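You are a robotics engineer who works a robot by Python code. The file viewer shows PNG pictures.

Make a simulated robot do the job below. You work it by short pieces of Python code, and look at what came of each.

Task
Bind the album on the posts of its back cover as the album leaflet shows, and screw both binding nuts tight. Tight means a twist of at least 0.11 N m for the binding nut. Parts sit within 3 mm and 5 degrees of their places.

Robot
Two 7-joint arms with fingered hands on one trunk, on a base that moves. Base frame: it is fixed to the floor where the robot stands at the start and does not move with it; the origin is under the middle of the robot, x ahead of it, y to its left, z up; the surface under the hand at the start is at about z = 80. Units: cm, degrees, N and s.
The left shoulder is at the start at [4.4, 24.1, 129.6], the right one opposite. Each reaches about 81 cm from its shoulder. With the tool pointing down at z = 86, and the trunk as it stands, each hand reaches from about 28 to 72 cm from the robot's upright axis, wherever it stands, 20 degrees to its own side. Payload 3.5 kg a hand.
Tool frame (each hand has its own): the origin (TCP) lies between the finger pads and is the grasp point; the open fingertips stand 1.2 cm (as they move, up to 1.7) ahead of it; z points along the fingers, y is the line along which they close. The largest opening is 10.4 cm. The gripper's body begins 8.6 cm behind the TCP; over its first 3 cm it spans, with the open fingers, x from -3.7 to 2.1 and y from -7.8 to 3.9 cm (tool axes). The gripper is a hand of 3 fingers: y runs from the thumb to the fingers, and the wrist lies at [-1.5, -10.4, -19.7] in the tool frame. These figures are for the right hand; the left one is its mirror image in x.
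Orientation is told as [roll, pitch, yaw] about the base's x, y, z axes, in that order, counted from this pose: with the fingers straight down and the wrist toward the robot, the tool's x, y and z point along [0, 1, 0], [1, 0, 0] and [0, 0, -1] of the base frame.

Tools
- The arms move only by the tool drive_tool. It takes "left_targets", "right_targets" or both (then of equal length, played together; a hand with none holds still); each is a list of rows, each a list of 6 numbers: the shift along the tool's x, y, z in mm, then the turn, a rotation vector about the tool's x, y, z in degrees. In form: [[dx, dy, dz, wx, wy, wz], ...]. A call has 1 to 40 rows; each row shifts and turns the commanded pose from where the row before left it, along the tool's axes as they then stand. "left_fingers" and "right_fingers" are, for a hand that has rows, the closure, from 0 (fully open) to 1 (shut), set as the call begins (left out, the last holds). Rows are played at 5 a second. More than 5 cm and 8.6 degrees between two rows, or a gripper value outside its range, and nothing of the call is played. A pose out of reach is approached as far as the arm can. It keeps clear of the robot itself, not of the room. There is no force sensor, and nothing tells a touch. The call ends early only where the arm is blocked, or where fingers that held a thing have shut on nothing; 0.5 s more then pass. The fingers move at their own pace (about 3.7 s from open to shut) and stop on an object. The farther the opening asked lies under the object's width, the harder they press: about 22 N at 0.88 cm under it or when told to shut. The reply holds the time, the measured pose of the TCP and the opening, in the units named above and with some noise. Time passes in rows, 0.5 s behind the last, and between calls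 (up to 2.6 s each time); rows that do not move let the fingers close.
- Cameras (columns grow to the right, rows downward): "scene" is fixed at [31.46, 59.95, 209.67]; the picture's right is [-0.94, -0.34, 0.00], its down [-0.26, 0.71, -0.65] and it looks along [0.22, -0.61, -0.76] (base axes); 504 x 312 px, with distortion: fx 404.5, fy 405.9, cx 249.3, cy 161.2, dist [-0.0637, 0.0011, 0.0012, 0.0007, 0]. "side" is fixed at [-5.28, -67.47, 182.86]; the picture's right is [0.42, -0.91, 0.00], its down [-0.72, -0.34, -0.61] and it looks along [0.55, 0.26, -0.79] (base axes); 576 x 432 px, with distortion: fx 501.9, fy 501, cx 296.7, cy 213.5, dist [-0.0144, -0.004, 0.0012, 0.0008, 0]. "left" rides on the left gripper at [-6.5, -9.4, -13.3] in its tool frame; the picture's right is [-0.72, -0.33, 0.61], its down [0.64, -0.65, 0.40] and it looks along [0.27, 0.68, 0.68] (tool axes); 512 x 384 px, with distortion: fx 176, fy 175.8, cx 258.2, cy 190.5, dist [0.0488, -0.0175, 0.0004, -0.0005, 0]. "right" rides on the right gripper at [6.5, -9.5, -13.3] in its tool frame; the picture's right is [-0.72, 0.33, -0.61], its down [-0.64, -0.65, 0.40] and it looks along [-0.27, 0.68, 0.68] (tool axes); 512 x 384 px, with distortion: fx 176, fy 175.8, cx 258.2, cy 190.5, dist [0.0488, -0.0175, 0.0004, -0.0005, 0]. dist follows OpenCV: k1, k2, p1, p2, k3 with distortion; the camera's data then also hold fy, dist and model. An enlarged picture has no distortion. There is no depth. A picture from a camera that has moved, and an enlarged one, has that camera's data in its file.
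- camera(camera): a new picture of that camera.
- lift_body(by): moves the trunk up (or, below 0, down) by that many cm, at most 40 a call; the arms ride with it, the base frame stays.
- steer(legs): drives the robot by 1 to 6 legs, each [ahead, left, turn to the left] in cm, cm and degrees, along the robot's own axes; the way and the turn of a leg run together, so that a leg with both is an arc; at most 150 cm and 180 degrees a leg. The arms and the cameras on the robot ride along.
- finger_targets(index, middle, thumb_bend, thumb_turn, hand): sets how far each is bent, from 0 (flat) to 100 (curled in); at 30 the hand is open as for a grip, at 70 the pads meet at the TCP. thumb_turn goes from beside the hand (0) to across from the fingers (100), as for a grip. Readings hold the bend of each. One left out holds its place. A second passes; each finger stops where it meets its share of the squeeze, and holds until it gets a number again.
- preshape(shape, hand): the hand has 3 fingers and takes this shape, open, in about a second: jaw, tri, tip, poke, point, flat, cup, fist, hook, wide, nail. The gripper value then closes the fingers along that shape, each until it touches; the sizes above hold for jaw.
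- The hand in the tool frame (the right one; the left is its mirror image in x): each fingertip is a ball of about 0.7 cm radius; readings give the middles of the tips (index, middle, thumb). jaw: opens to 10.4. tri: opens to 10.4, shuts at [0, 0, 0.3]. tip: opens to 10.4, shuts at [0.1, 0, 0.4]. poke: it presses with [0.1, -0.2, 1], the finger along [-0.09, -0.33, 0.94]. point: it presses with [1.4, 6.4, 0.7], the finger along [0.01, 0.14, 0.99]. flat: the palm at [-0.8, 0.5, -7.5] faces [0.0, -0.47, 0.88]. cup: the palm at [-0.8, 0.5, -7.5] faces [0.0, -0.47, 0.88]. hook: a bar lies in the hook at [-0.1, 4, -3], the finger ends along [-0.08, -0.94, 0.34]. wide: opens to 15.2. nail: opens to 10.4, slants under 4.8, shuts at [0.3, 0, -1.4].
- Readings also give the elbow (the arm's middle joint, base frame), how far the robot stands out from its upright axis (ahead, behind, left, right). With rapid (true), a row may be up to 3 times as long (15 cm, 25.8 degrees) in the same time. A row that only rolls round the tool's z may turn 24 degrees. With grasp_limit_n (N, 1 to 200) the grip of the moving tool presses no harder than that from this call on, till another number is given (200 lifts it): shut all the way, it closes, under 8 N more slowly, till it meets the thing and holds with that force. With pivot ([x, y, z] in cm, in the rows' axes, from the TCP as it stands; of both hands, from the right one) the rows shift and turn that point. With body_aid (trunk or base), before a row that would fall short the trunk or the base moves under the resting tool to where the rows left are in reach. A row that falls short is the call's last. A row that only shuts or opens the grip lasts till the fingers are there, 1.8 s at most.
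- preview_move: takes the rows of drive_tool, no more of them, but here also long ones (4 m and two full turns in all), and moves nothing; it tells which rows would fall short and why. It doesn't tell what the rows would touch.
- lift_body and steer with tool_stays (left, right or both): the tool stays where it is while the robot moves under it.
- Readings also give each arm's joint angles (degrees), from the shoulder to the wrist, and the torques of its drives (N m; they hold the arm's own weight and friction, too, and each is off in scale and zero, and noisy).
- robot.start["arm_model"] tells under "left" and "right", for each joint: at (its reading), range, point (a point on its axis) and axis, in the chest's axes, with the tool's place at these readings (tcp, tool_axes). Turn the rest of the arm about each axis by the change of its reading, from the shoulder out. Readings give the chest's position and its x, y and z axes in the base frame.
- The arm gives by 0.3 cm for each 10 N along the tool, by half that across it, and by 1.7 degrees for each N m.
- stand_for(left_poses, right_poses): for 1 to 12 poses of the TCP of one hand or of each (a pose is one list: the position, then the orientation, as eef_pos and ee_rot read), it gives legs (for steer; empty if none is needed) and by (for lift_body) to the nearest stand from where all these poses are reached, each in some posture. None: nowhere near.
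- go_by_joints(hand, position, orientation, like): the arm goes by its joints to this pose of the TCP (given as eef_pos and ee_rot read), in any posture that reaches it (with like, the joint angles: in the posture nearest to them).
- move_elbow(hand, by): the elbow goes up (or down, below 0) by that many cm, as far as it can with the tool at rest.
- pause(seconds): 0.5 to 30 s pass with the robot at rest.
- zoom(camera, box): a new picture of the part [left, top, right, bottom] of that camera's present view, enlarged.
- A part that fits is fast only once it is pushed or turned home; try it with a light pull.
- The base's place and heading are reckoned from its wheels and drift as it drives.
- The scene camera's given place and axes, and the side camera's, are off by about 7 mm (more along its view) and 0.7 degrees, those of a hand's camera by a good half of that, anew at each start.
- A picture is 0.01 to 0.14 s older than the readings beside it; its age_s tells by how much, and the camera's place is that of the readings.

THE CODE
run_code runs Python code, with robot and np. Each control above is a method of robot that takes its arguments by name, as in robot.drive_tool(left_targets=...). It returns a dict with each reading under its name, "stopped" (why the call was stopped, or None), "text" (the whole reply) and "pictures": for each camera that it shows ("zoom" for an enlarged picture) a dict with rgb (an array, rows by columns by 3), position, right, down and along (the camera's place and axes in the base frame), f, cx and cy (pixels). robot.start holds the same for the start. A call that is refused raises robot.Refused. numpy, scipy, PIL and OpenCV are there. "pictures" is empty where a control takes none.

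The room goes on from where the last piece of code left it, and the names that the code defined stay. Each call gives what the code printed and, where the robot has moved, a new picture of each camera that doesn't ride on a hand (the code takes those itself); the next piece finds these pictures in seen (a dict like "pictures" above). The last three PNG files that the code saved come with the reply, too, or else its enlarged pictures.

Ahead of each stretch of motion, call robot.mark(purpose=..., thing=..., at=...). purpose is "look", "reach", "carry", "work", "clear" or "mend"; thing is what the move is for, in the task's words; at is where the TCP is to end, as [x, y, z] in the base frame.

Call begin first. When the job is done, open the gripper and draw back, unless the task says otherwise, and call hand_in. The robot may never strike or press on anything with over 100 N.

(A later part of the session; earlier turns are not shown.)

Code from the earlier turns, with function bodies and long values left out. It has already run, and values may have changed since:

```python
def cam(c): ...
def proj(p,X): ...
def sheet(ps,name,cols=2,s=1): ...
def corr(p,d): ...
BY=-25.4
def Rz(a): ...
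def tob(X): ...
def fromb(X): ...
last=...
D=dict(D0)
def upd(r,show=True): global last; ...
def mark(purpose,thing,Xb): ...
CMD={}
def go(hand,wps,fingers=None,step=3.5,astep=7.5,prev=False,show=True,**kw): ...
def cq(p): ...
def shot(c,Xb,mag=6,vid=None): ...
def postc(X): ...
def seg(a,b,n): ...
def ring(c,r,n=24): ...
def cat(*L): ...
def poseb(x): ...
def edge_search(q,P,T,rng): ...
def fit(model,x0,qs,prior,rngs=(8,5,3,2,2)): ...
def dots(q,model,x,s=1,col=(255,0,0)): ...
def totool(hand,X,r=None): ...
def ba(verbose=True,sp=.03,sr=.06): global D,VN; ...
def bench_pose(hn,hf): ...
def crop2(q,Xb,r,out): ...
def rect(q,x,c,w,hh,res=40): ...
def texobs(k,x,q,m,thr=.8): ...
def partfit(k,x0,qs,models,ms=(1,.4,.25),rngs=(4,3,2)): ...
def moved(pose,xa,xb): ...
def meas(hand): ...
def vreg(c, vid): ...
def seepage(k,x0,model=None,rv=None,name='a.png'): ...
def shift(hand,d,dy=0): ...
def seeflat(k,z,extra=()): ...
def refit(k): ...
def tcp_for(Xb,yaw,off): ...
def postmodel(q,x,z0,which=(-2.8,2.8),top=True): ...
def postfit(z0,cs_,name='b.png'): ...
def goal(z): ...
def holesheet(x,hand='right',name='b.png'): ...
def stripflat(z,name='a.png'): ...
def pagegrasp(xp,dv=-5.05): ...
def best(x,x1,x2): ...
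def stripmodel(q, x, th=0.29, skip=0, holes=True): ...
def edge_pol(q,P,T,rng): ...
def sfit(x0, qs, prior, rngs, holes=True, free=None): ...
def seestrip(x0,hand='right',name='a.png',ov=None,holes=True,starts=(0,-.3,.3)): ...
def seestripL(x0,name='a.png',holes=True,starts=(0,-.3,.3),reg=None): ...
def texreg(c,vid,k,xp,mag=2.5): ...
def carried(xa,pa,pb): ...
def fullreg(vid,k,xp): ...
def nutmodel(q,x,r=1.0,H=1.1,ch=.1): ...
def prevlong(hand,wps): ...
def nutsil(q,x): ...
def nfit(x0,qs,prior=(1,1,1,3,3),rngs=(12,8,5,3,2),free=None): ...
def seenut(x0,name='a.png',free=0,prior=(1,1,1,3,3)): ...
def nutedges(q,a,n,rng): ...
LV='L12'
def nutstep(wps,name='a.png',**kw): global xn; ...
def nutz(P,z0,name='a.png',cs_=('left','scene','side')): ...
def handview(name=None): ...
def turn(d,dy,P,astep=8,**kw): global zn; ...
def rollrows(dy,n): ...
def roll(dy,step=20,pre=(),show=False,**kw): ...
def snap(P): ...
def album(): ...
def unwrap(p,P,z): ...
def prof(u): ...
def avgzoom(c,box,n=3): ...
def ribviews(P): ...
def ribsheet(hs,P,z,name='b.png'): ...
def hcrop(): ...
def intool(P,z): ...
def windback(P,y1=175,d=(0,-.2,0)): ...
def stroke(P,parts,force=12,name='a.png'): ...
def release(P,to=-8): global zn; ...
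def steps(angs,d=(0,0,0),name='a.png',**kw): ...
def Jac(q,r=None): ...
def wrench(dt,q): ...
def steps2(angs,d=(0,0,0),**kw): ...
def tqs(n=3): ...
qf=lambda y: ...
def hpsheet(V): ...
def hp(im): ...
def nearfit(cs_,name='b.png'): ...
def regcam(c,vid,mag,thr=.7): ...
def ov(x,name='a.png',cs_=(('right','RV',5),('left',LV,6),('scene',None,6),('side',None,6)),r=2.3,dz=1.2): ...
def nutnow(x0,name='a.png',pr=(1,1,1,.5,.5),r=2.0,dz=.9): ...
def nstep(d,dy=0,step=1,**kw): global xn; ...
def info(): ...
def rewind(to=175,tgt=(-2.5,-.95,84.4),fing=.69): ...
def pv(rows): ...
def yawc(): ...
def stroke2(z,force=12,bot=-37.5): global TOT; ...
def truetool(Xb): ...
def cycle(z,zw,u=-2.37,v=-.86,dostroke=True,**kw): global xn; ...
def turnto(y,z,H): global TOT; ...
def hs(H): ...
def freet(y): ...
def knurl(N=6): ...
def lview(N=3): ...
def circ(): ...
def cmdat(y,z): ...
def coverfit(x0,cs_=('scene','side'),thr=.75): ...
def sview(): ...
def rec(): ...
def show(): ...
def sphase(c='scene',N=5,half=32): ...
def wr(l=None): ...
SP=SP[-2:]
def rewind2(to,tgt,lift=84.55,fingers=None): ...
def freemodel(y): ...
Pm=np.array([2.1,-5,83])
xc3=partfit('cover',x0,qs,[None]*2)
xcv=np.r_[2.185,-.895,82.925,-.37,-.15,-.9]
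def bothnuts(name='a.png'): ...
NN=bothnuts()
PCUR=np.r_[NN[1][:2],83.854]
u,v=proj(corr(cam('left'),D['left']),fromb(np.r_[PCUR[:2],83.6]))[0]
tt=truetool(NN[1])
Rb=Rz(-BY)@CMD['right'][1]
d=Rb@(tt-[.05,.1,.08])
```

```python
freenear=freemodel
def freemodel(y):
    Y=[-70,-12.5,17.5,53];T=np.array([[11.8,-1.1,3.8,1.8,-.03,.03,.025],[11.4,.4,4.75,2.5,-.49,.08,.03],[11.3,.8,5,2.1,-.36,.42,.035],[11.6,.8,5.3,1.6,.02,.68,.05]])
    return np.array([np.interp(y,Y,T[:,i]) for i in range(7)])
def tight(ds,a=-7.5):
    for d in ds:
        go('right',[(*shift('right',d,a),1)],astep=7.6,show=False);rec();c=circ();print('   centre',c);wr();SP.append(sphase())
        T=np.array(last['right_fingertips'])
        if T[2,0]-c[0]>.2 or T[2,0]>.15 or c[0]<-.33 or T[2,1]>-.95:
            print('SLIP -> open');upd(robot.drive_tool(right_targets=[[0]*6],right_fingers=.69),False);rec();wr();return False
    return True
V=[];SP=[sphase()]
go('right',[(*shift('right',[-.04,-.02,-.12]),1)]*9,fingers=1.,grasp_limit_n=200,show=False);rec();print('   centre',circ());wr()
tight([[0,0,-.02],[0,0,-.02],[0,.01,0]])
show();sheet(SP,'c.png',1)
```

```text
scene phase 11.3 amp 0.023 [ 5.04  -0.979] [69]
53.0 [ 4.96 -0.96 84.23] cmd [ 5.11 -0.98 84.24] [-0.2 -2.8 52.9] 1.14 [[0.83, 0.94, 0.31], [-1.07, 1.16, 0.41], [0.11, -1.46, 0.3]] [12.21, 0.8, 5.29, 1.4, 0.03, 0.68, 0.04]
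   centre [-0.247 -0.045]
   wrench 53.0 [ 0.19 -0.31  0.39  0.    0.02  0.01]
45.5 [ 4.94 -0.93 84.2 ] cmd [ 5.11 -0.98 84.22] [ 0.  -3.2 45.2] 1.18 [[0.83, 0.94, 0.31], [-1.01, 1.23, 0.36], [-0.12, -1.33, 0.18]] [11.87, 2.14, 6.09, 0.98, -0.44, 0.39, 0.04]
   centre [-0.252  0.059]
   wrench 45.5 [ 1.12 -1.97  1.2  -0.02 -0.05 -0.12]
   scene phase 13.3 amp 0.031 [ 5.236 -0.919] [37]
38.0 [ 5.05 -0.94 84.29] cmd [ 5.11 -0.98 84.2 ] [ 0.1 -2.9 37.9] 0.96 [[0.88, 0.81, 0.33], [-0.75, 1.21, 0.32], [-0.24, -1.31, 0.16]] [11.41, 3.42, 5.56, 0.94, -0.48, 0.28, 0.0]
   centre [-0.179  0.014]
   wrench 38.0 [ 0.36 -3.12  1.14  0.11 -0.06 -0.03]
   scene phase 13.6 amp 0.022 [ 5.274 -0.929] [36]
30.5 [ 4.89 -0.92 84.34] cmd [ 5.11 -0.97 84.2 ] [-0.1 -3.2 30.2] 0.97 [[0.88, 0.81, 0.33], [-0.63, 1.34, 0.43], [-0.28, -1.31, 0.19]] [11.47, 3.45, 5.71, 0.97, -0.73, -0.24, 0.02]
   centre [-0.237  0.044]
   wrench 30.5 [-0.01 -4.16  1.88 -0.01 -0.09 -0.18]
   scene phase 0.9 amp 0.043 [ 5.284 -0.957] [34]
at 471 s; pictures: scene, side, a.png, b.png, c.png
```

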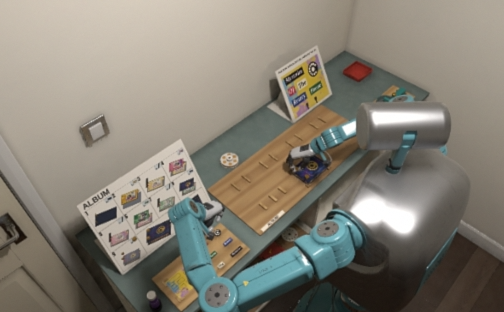

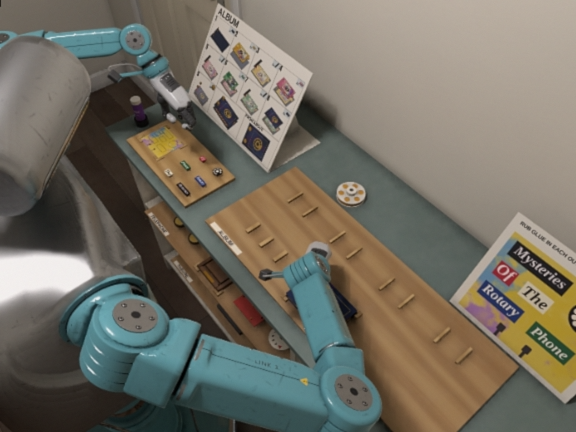

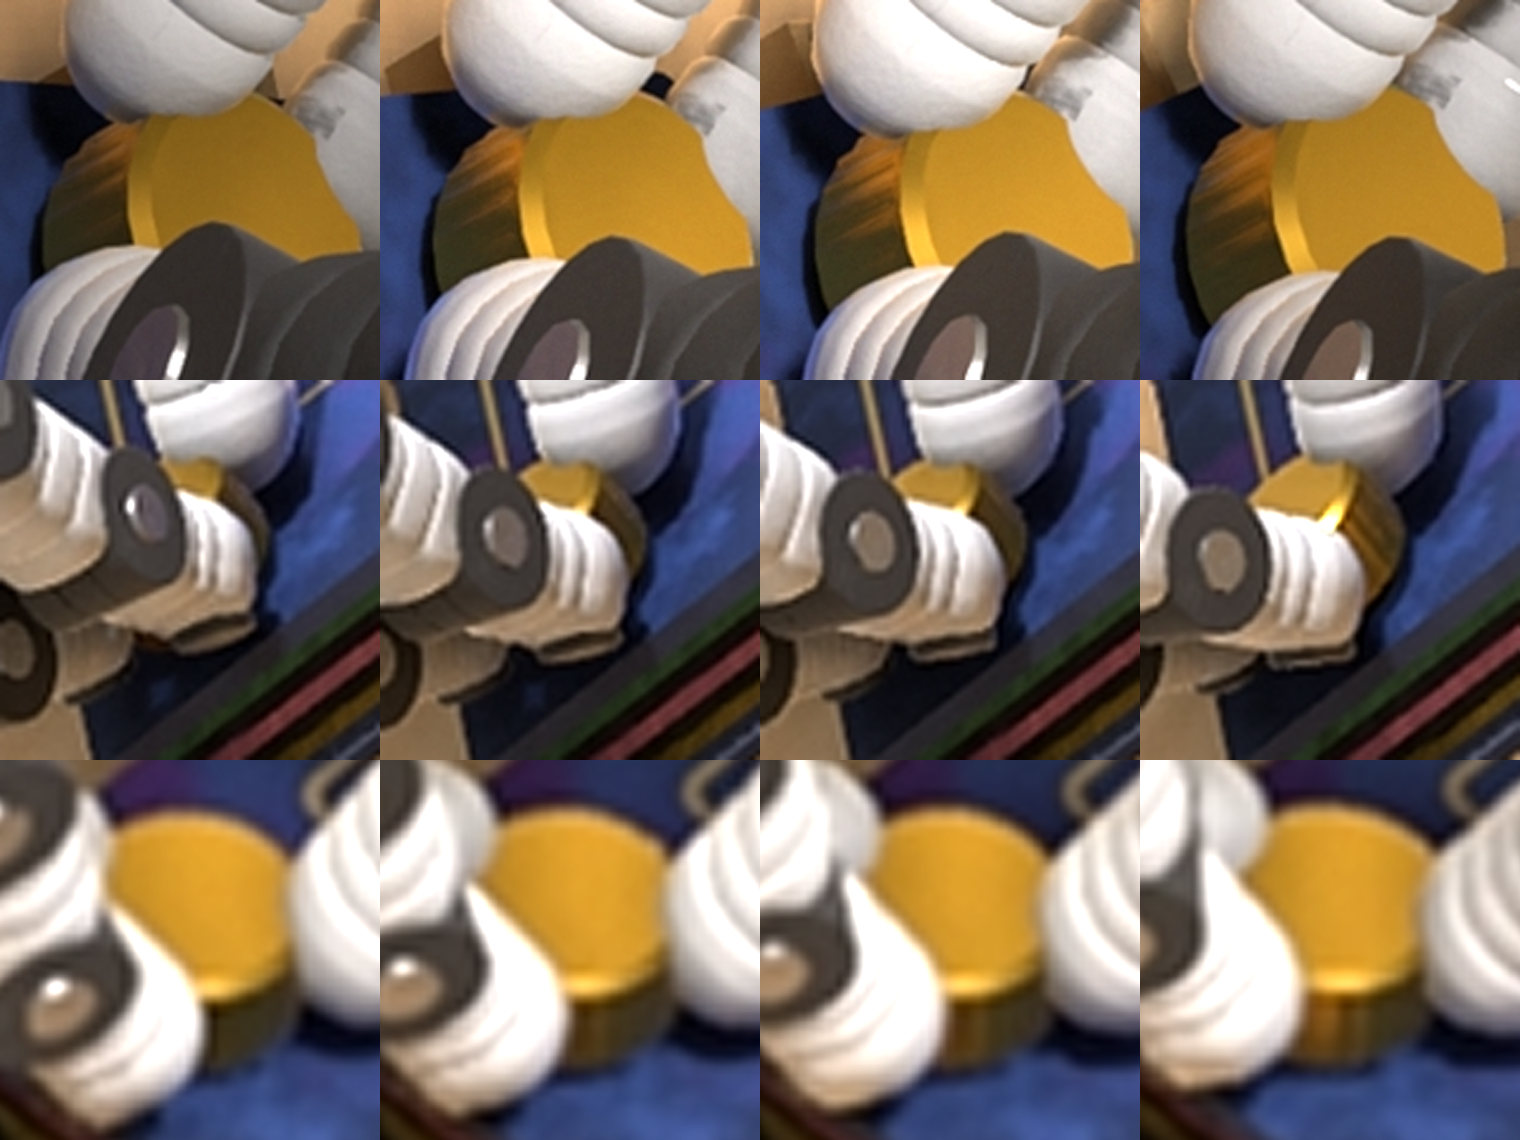

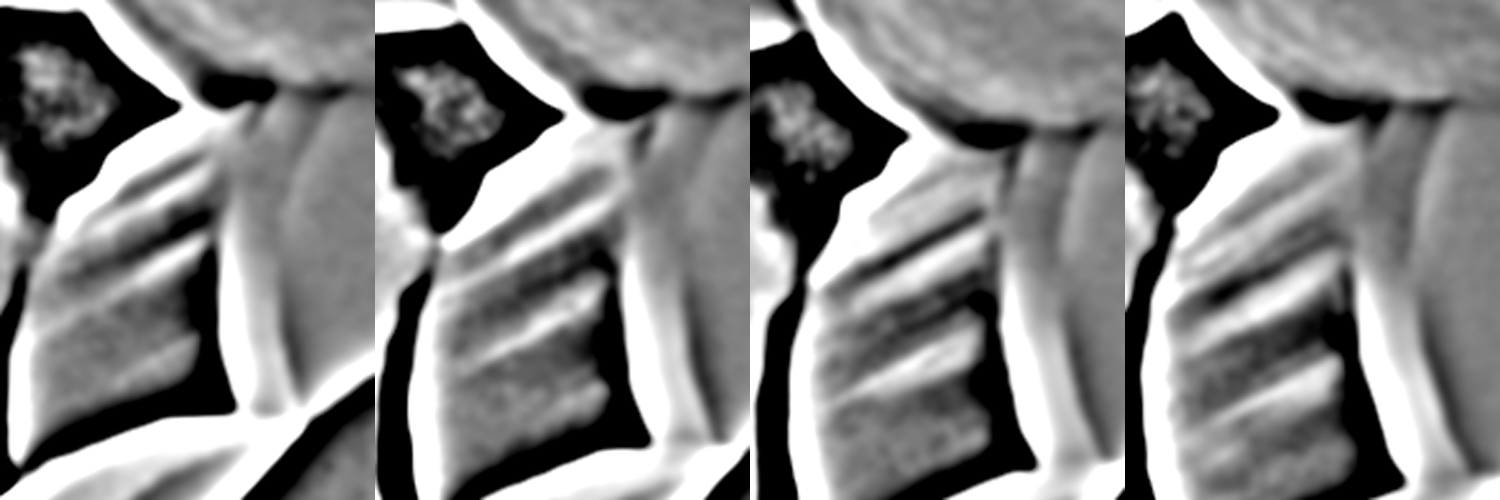

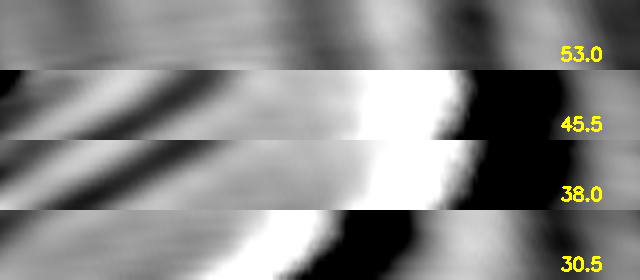

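```python
SP=SP[-1:]
tight([[-.06,.14,-.04],[-.04,.12,-.03],[-.02,.08,0]])
show();sheet(SP,'c.png',1)
```

```text
23.0 [ 4.94 -0.77 84.22] cmd [ 5.05 -0.83 84.16] [ 0.  -3.3 23.2] 1.0 [[0.88, 0.81, 0.33], [-0.9, 1.31, 0.44], [-0.13, -1.24, 0.14]] [10.76, 3.52, 4.94, 1.66, -0.42, -0.28, 0.07]
   centre [-0.278  0.107]
   wrench 23.0 [-2.34 -4.08  2.1   0.04 -0.08 -0.19]
   scene phase 1.4 amp 0.031 [ 5.344 -0.81 ] [32]
15.5 [ 4.84 -0.68 84.18] cmd [ 5.01 -0.71 84.13] [ 0.2 -3.2 15.3] 1.1 [[0.78, 0.55, 0.18], [-0.9, 1.31, 0.44], [0.65, -0.91, 0.04]] [9.74, 4.81, 4.34, 0.94, -0.33, -0.87, -0.1]
   centre [-0.513 -0.071]
   wrench 15.5 [-2.91 -6.37  0.84  0.07 -0.05 -0.08]
   scene phase 5.3 amp 0.010 [ 4.908 -1.097] [25]
SLIP -> open
15.5 [ 4.83 -0.87 84.14] cmd [ 5.01 -0.71 84.13] [ 0.1 -2.9 15.2] 3.32 [[0.92, 2.35, 0.45], [-1.0, 2.28, 0.39], [-0.05, -2.55, 0.31]] [11.11, 1.09, 4.82, 2.45, -0.41, 0.39, 0.06]
   wrench 15.5 [-0.69 -0.18  0.47  0.01 -0.06 -0.03]
at 474 s; pictures: scene, side, a.png, b.png, c.png
```

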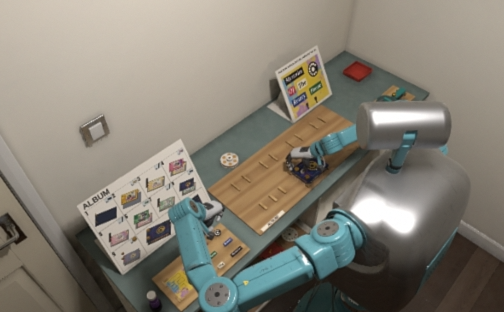

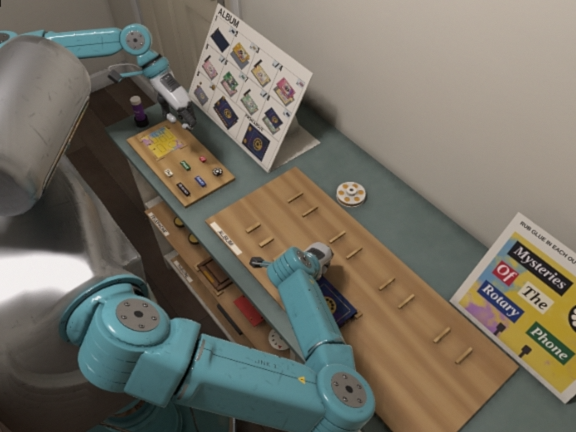

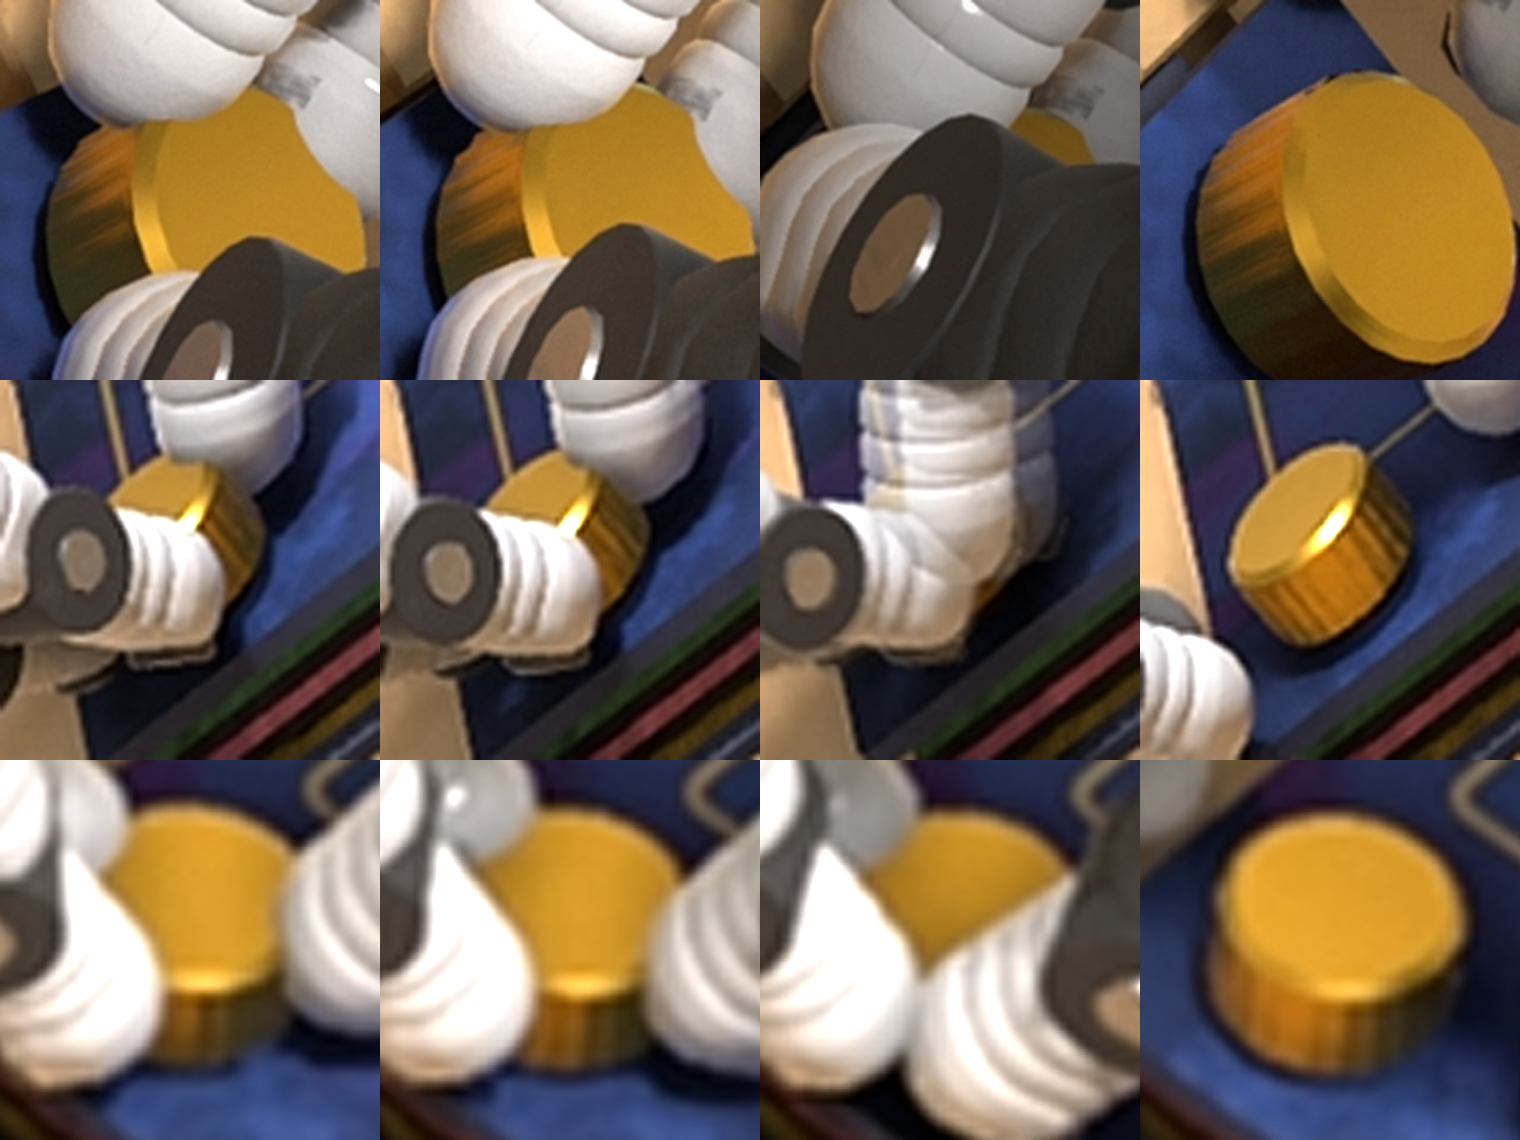

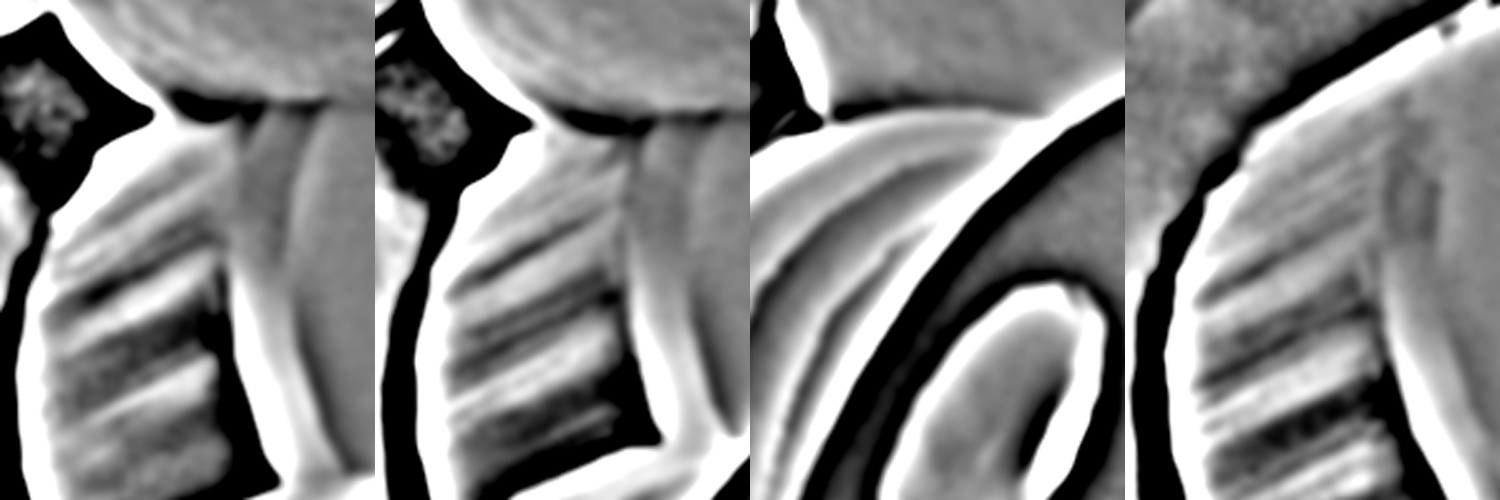

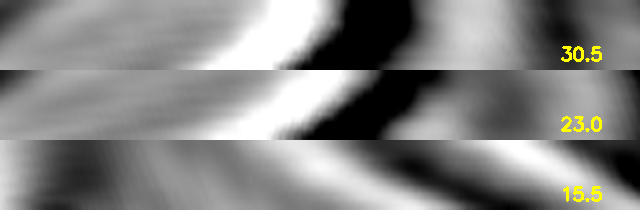

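```python
go('right',[([5.08,-.85,84.4],[0,-3,23],1),([5.2,-1.1,84.35],[0,-3,52],1),([5.22,-1.14,84.18],[0,-3,58],1)],astep=8.4,show=False);info();wr()
qs=[cq(shot(c,xcv[:3]+[0,-5,0],6,None)) for c in('scene','side')]
xcv=partfit('cover',xcv,qs,[None]*2)
NN=bothnuts();print(truetool(NN[1]))
```

```text
58.0 [ 5.   -1.18 84.27] cmd [ 5.22 -1.14 84.18] [-0.1 -3.2 57.9] 3.23 [[0.92, 2.35, 0.45], [-1.0, 2.28, 0.39], [0.04, -2.42, 0.31]] [12.09, 0.2, 5.0, 0.8, 0.22, 0.49, -0.02]
   wrench 58.0 [ 0.47 -0.42 -0.52  0.01  0.13  0.12]
cover tex [ 2.183 -0.933 82.922 -0.443 -0.285 -0.798] fin [ 2.184 -0.933 82.922 -0.439 -0.302 -0.8  ] n [7, 4] med 0.14 []
reg left 6 [ 0.002 -0.011  0.006 -0.05  -0.007  0.014] 0.35
reg right 7 [ 0.005  0.094 -0.073 -0.019  0.017  0.01 ] 0.15
[-0.538 -0.957 84.177] [46, 64, 75, 7] 0.32 on cover [-2.714 -0.072  1.268]
[ 5.066 -1.018 84.166] [47, 35, 72, 0] 0.34 on cover [ 2.89  -0.054  1.228]
[ 0.056  0.175 -0.008]
at 476 s; pictures: scene, side, a.png
```

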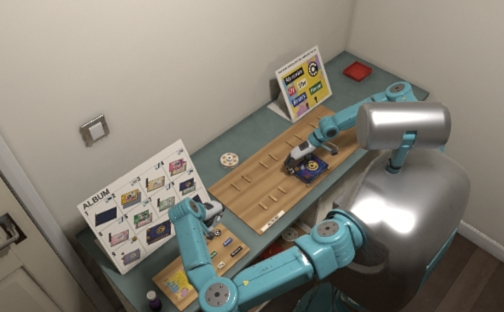

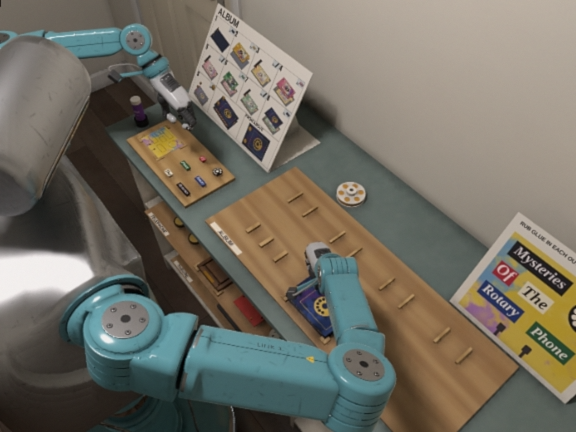

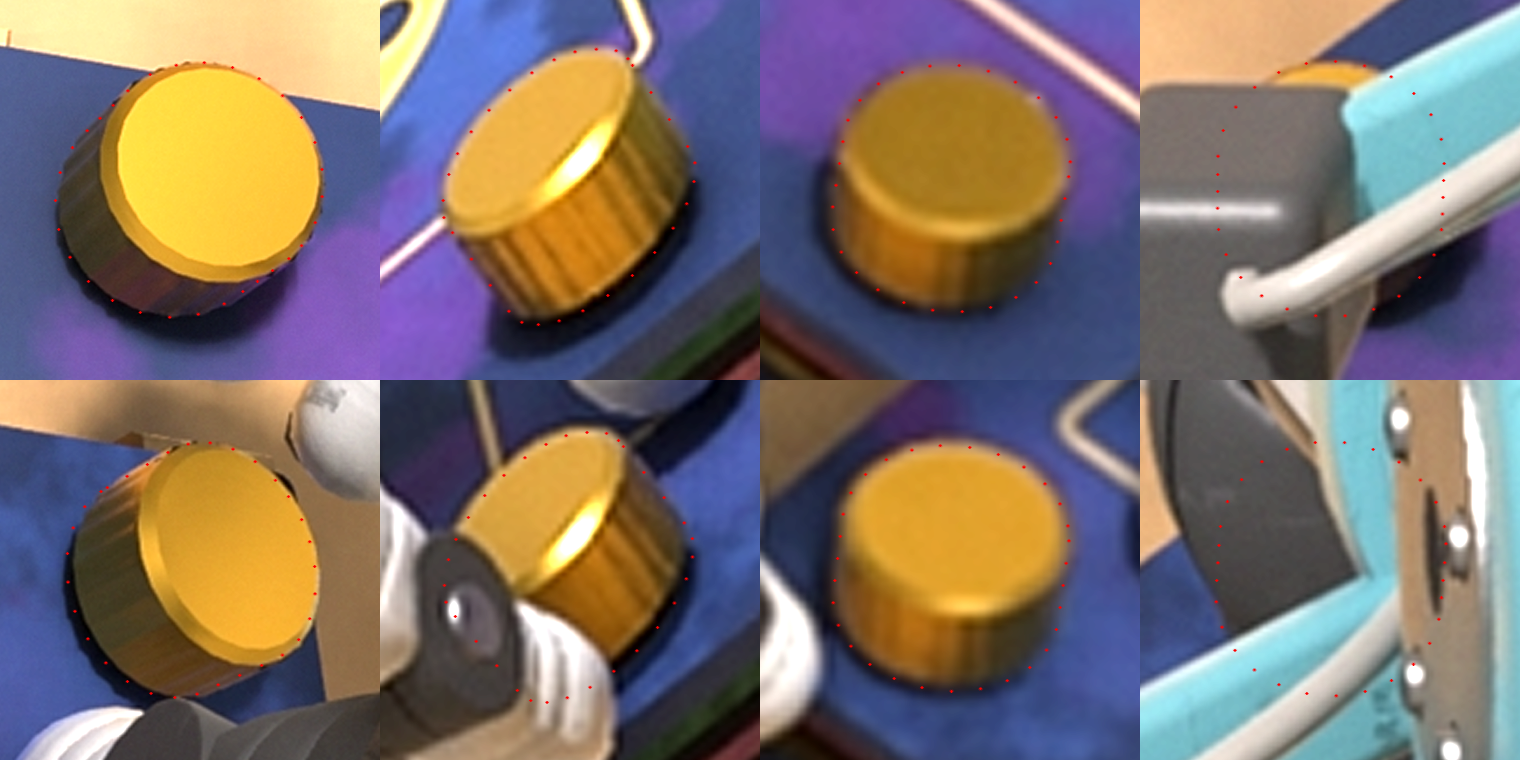

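```python
PCUR=np.r_[NN[1][:2],83.854];ZT=84.17
V=[];SP=[sphase()]
go('right',[(*shift('right',[.085,-.02,-.03]),1)]*9,fingers=1.,grasp_limit_n=200,show=False);rec();print('   centre',circ());wr()
tight([[-.03,.02,-.02],[-.03,.04,-.02],[-.03,.04,0]])
show();sheet(SP,'c.png',1)
```

```text
scene phase 8.5 amp 0.024 [ 5.031 -1.005] [73]
58.0 [ 5.18 -1.23 84.16] cmd [ 5.31 -1.16 84.15] [ 0.  -3.  57.7] 0.87 [[0.98, 1.15, 0.37], [-0.74, 1.13, 0.27], [0.02, -1.19, 0.26]] [11.43, -0.01, 4.54, 2.01, 0.42, 0.44, 0.1]
   centre [0.132 0.131]
   wrench 58.0 [-1.97  0.27  0.12  0.    0.08  0.05]
50.5 [ 5.15 -1.33 84.02] cmd [ 5.28 -1.14 84.13] [-0.1 -2.8 50.5] 0.86 [[0.98, 1.15, 0.37], [-1.12, 0.77, 0.29], [-0.09, -1.19, 0.15]] [10.91, -0.24, 5.46, 2.96, 0.3, 1.04, 0.24]
   centre [0.077 0.148]
   wrench 50.5 [-1.49  2.38  0.52  0.   -0.03 -0.12]
   scene phase 12.8 amp 0.053 [ 5.052 -0.891] [41]
43.0 [ 5.05 -1.38 83.97] cmd [ 5.24 -1.1  84.11] [ 0.  -2.8 43. ] 0.73 [[0.85, 1.38, 0.54], [-0.87, 0.74, 0.28], [-0.21, -1.11, 0.26]] [10.96, -1.04, 5.6, 3.74, 0.43, 1.46, 0.3]
   centre [0.337 0.128]
   wrench 43.0 [-1.98  3.89  1.33  0.05 -0.01 -0.08]
   scene phase 9.2 amp 0.021 [ 5.056 -0.878] [52]
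35.5 [ 5.18 -1.29 83.98] cmd [ 5.21 -1.06 84.11] [-0.2 -2.8 35.5] 0.76 [[0.85, 1.38, 0.54], [-0.88, 0.77, 0.32], [-0.18, -1.08, 0.23]] [10.73, -1.22, 5.86, 3.72, 0.03, 1.35, 0.32]
   centre [0.307 0.162]
   wrench 35.5 [-0.73  4.19  0.84 -0.02 -0.08 -0.19]
   scene phase 6.4 amp 0.012 [ 5.058 -0.854] [52]
at 481 s; pictures: scene, side, a.png, b.png, c.png
```

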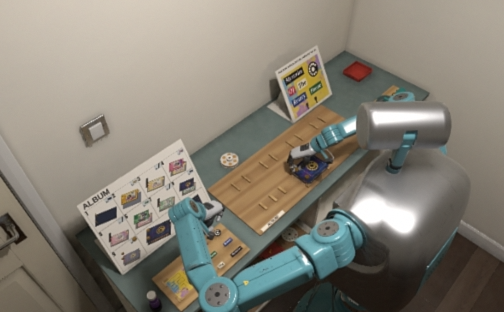

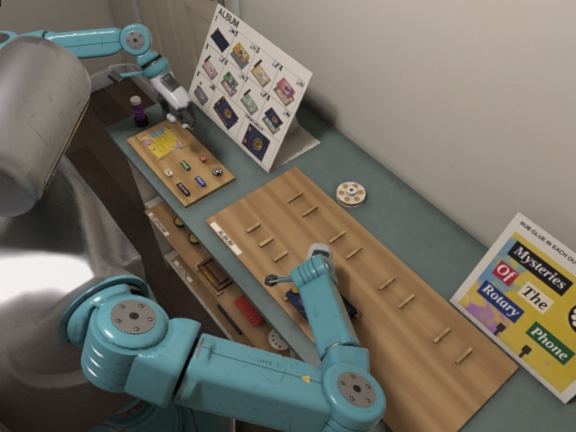

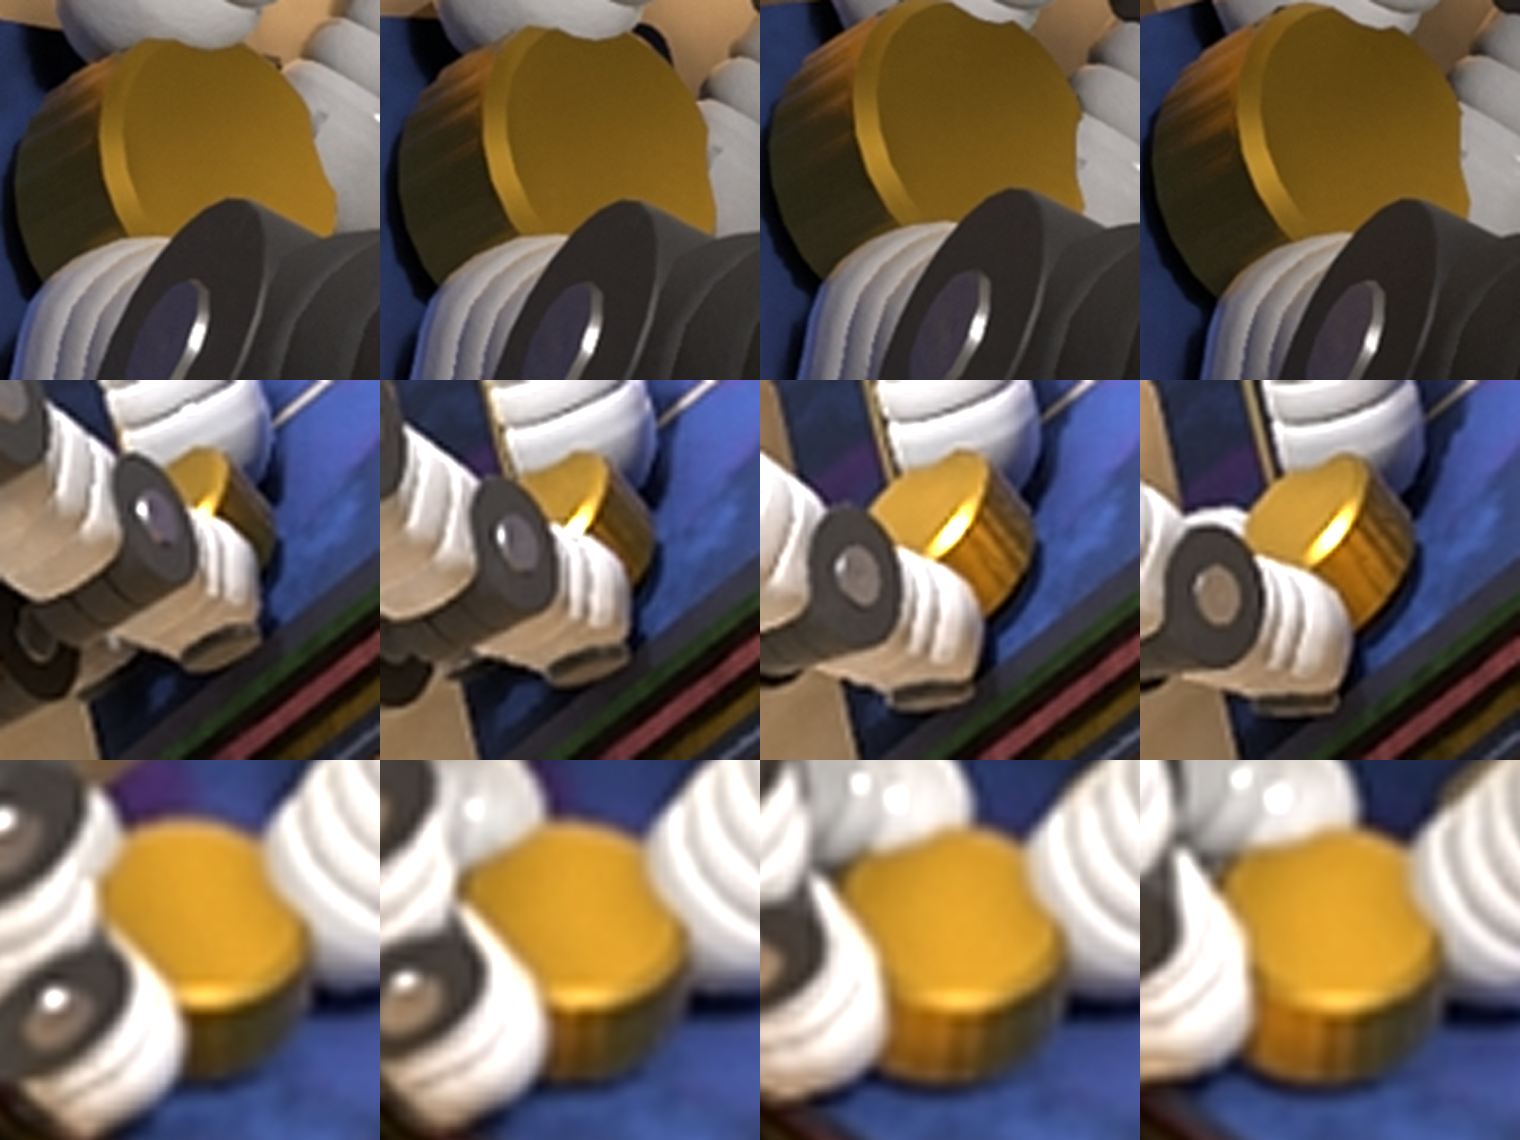

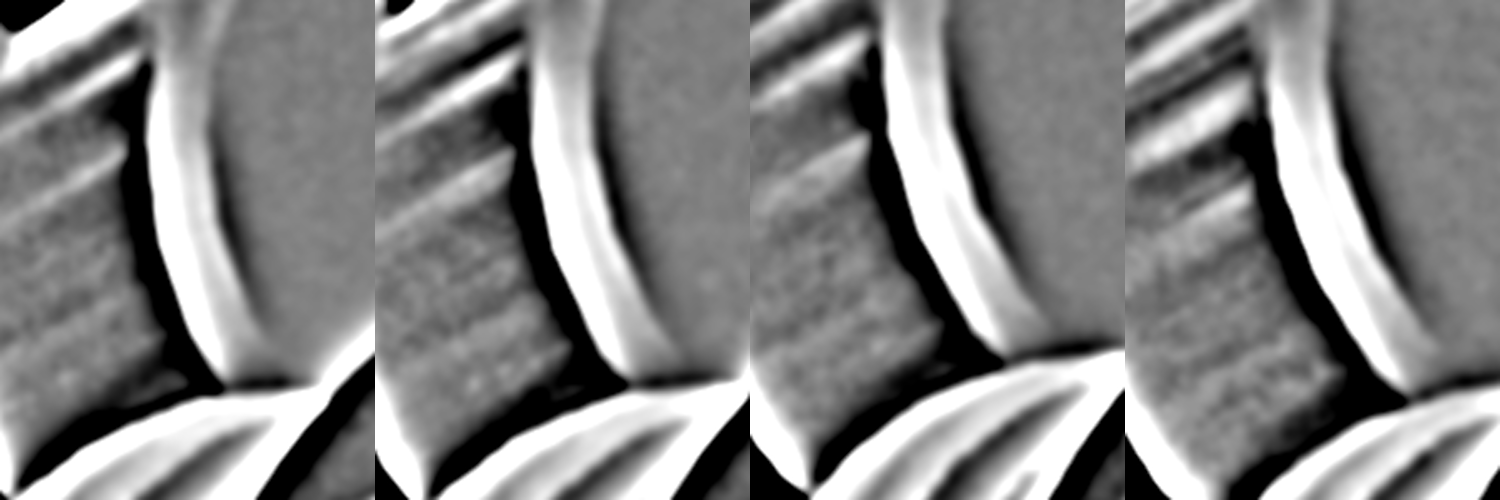

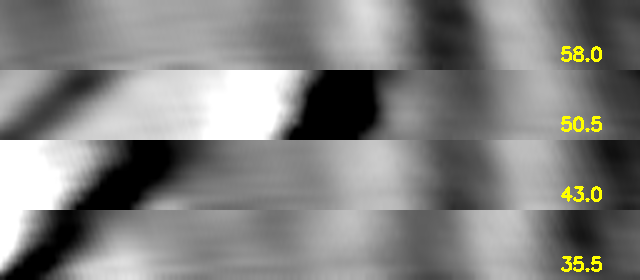

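```python
SP=SP[-1:]
tight([[0,-.02,0],[0,-.02,0],[0,0,0],[0,0,0]])
show();sheet(SP,'c.png',1)
```

```text
28.0 [ 5.14 -1.27 84.17] cmd [ 5.21 -1.08 84.11] [-0.3 -2.7 28.1] 0.64 [[1.08, 1.32, 0.37], [-0.78, 0.78, 0.25], [-0.22, -1.01, 0.23]] [10.25, -0.72, 5.46, 3.68, 0.18, 1.03, 0.35]
   centre [0.406 0.168]
   wrench 28.0 [-2.39  2.87  1.54 -0.01 -0.04 -0.25]
   scene phase 5.6 amp 0.014 [ 5.062 -0.872] [49]
20.5 [ 5.21 -1.5  84.07] cmd [ 5.21 -1.1  84.11] [ 0.  -2.7 20.3] 0.82 [[0.6, 1.46, 0.36], [-0.8, 0.47, 0.24], [0.01, -1.03, 0.21]] [9.47, -2.67, 4.2, 4.98, 0.47, 1.64, 0.36]
   centre [0.456 0.179]
   wrench 20.5 [-3.27  6.37 -0.56 -0.01 -0.06 -0.13]
   scene phase 3.6 amp 0.023 [ 5.012 -0.843] [54]
13.0 [ 5.21 -1.65 84.19] cmd [ 5.21 -1.1  84.11] [-0.3 -3.  12.8] 0.69 [[0.84, 1.48, 0.51], [-0.88, -0.02, -0.13], [0.13, -0.88, 0.22]] [10.25, -2.79, 5.28, 4.23, -0.23, 1.76, 0.4]
   centre [0.309 0.353]
   wrench 13.0 [ 0.96  7.16 -1.41 -0.   -0.09 -0.16]
   scene phase 5.4 amp 0.027 [ 5.059 -0.704] [54]
SLIP -> open
13.0 [ 5.08 -1.09 84.25] cmd [ 5.21 -1.1  84.11] [ 0.  -3.3 13. ] 3.21 [[0.89, 2.43, 0.45], [-0.88, 2.37, 0.42], [0.01, -2.41, 0.26]] [10.85, 2.41, 4.56, 2.07, -0.34, 0.2, -0.01]
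   wrench 13.0 [-1.08 -1.69  0.22  0.09 -0.03  0.05]
at 485 s; pictures: scene, side, a.png, b.png, c.png
```

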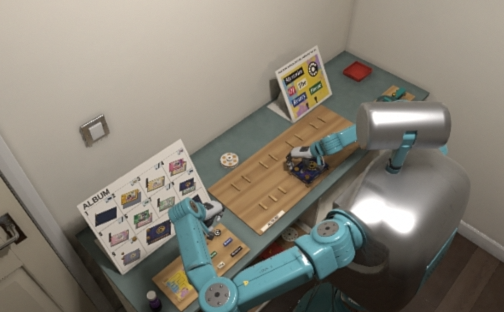

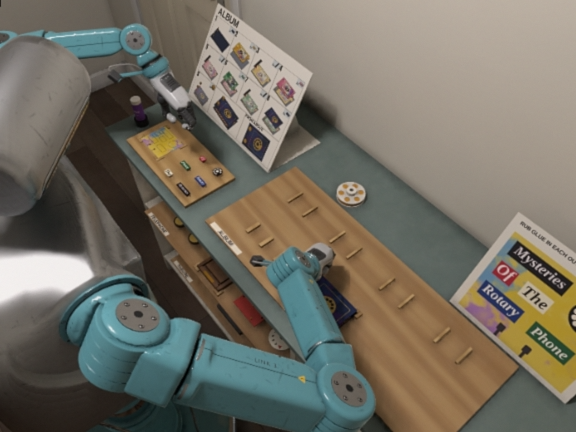

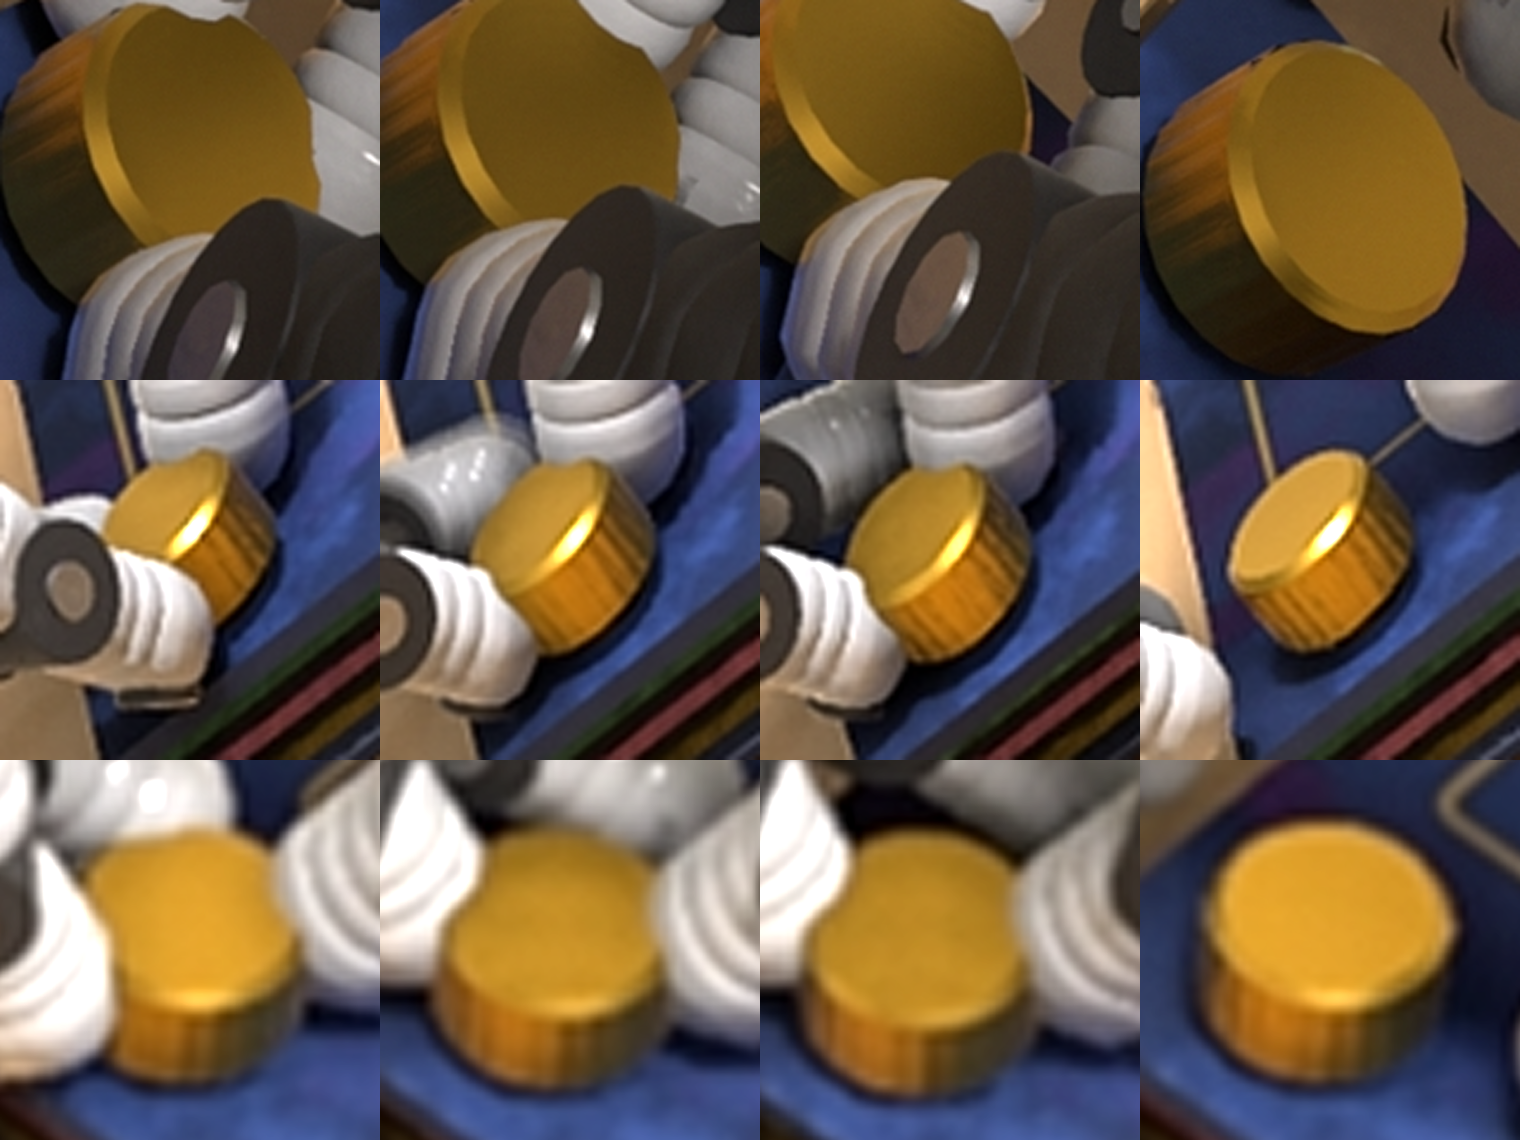

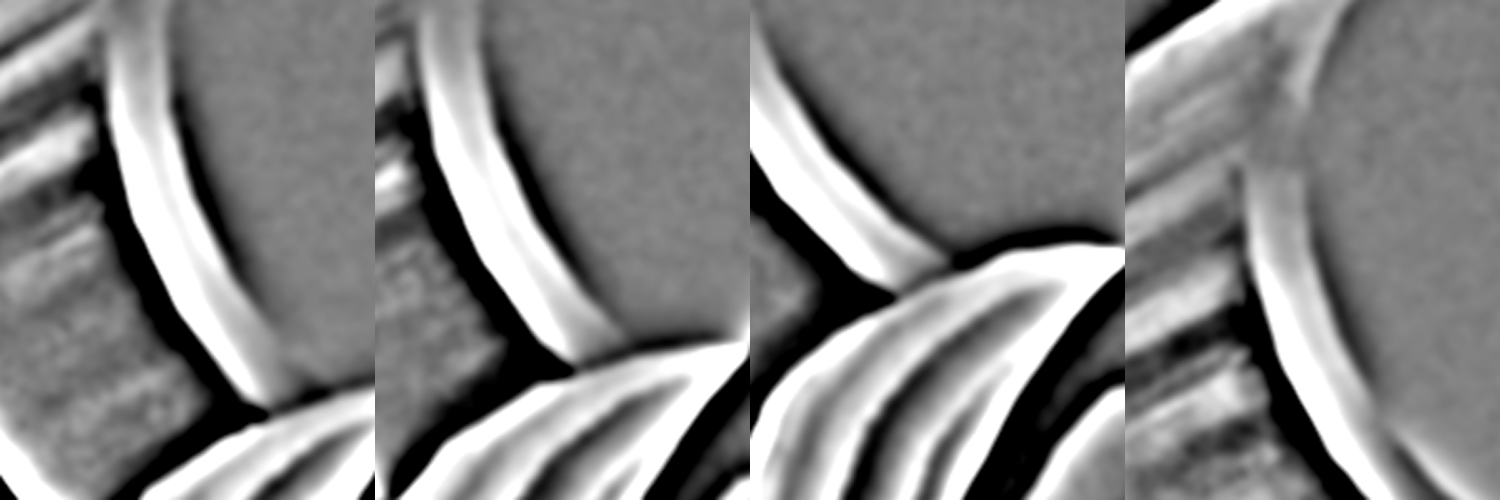

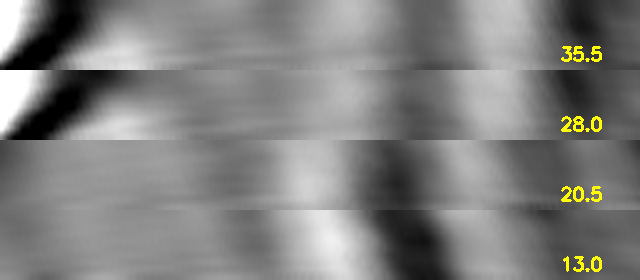

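```python
mark('reach','binding nut',[-.45,-1.05,84.2])
go('right',[([5.1,-1.05,86.0],[0,-3,20],1.2),([-.2,-1.05,86.0],[0,-3,52],1.6),([-.42,-1.05,84.25],[0,-3,58],.9)],astep=8.4,show=False);info()
freefar=freemodel;freemodel=freenear;wr()
xcv=coverfit(xcv)
NN=bothnuts();print(truetool(NN[0]))
```

```text
58.0 [-0.52 -1.16 84.31] cmd [-0.42 -1.05 84.25] [-0.2 -3.1 58. ] 3.09 [[0.9, 2.32, 0.37], [-0.94, 2.3, 0.38], [-0.07, -2.43, 0.26]] [10.83, 1.13, 4.6, 1.98, 0.17, 0.71, 0.07]
   wrench 58.0 [-1.1  -0.43  1.22  0.08 -0.03 -0.01]
cover [ 2.186 -0.839 82.922 -0.439 -0.3   -0.889] [1, 1] [ 0.2  0.3  0.1 -0.1]
none
reg right 6 [ 0.132 -0.06   0.005 -0.007  0.061  0.016] 0.18
[-0.498 -0.853 84.123] [48, 33, 77, 0] 0.33 on cover [-2.677 -0.065  1.214]
[ 5.153 -1.611 83.729] [0, 91, 0, 0] 0.24 on cover [ 2.983 -0.731  0.786]
[0.044 0.222 0.14 ]
at 487 s; pictures: scene, side, a.png
```

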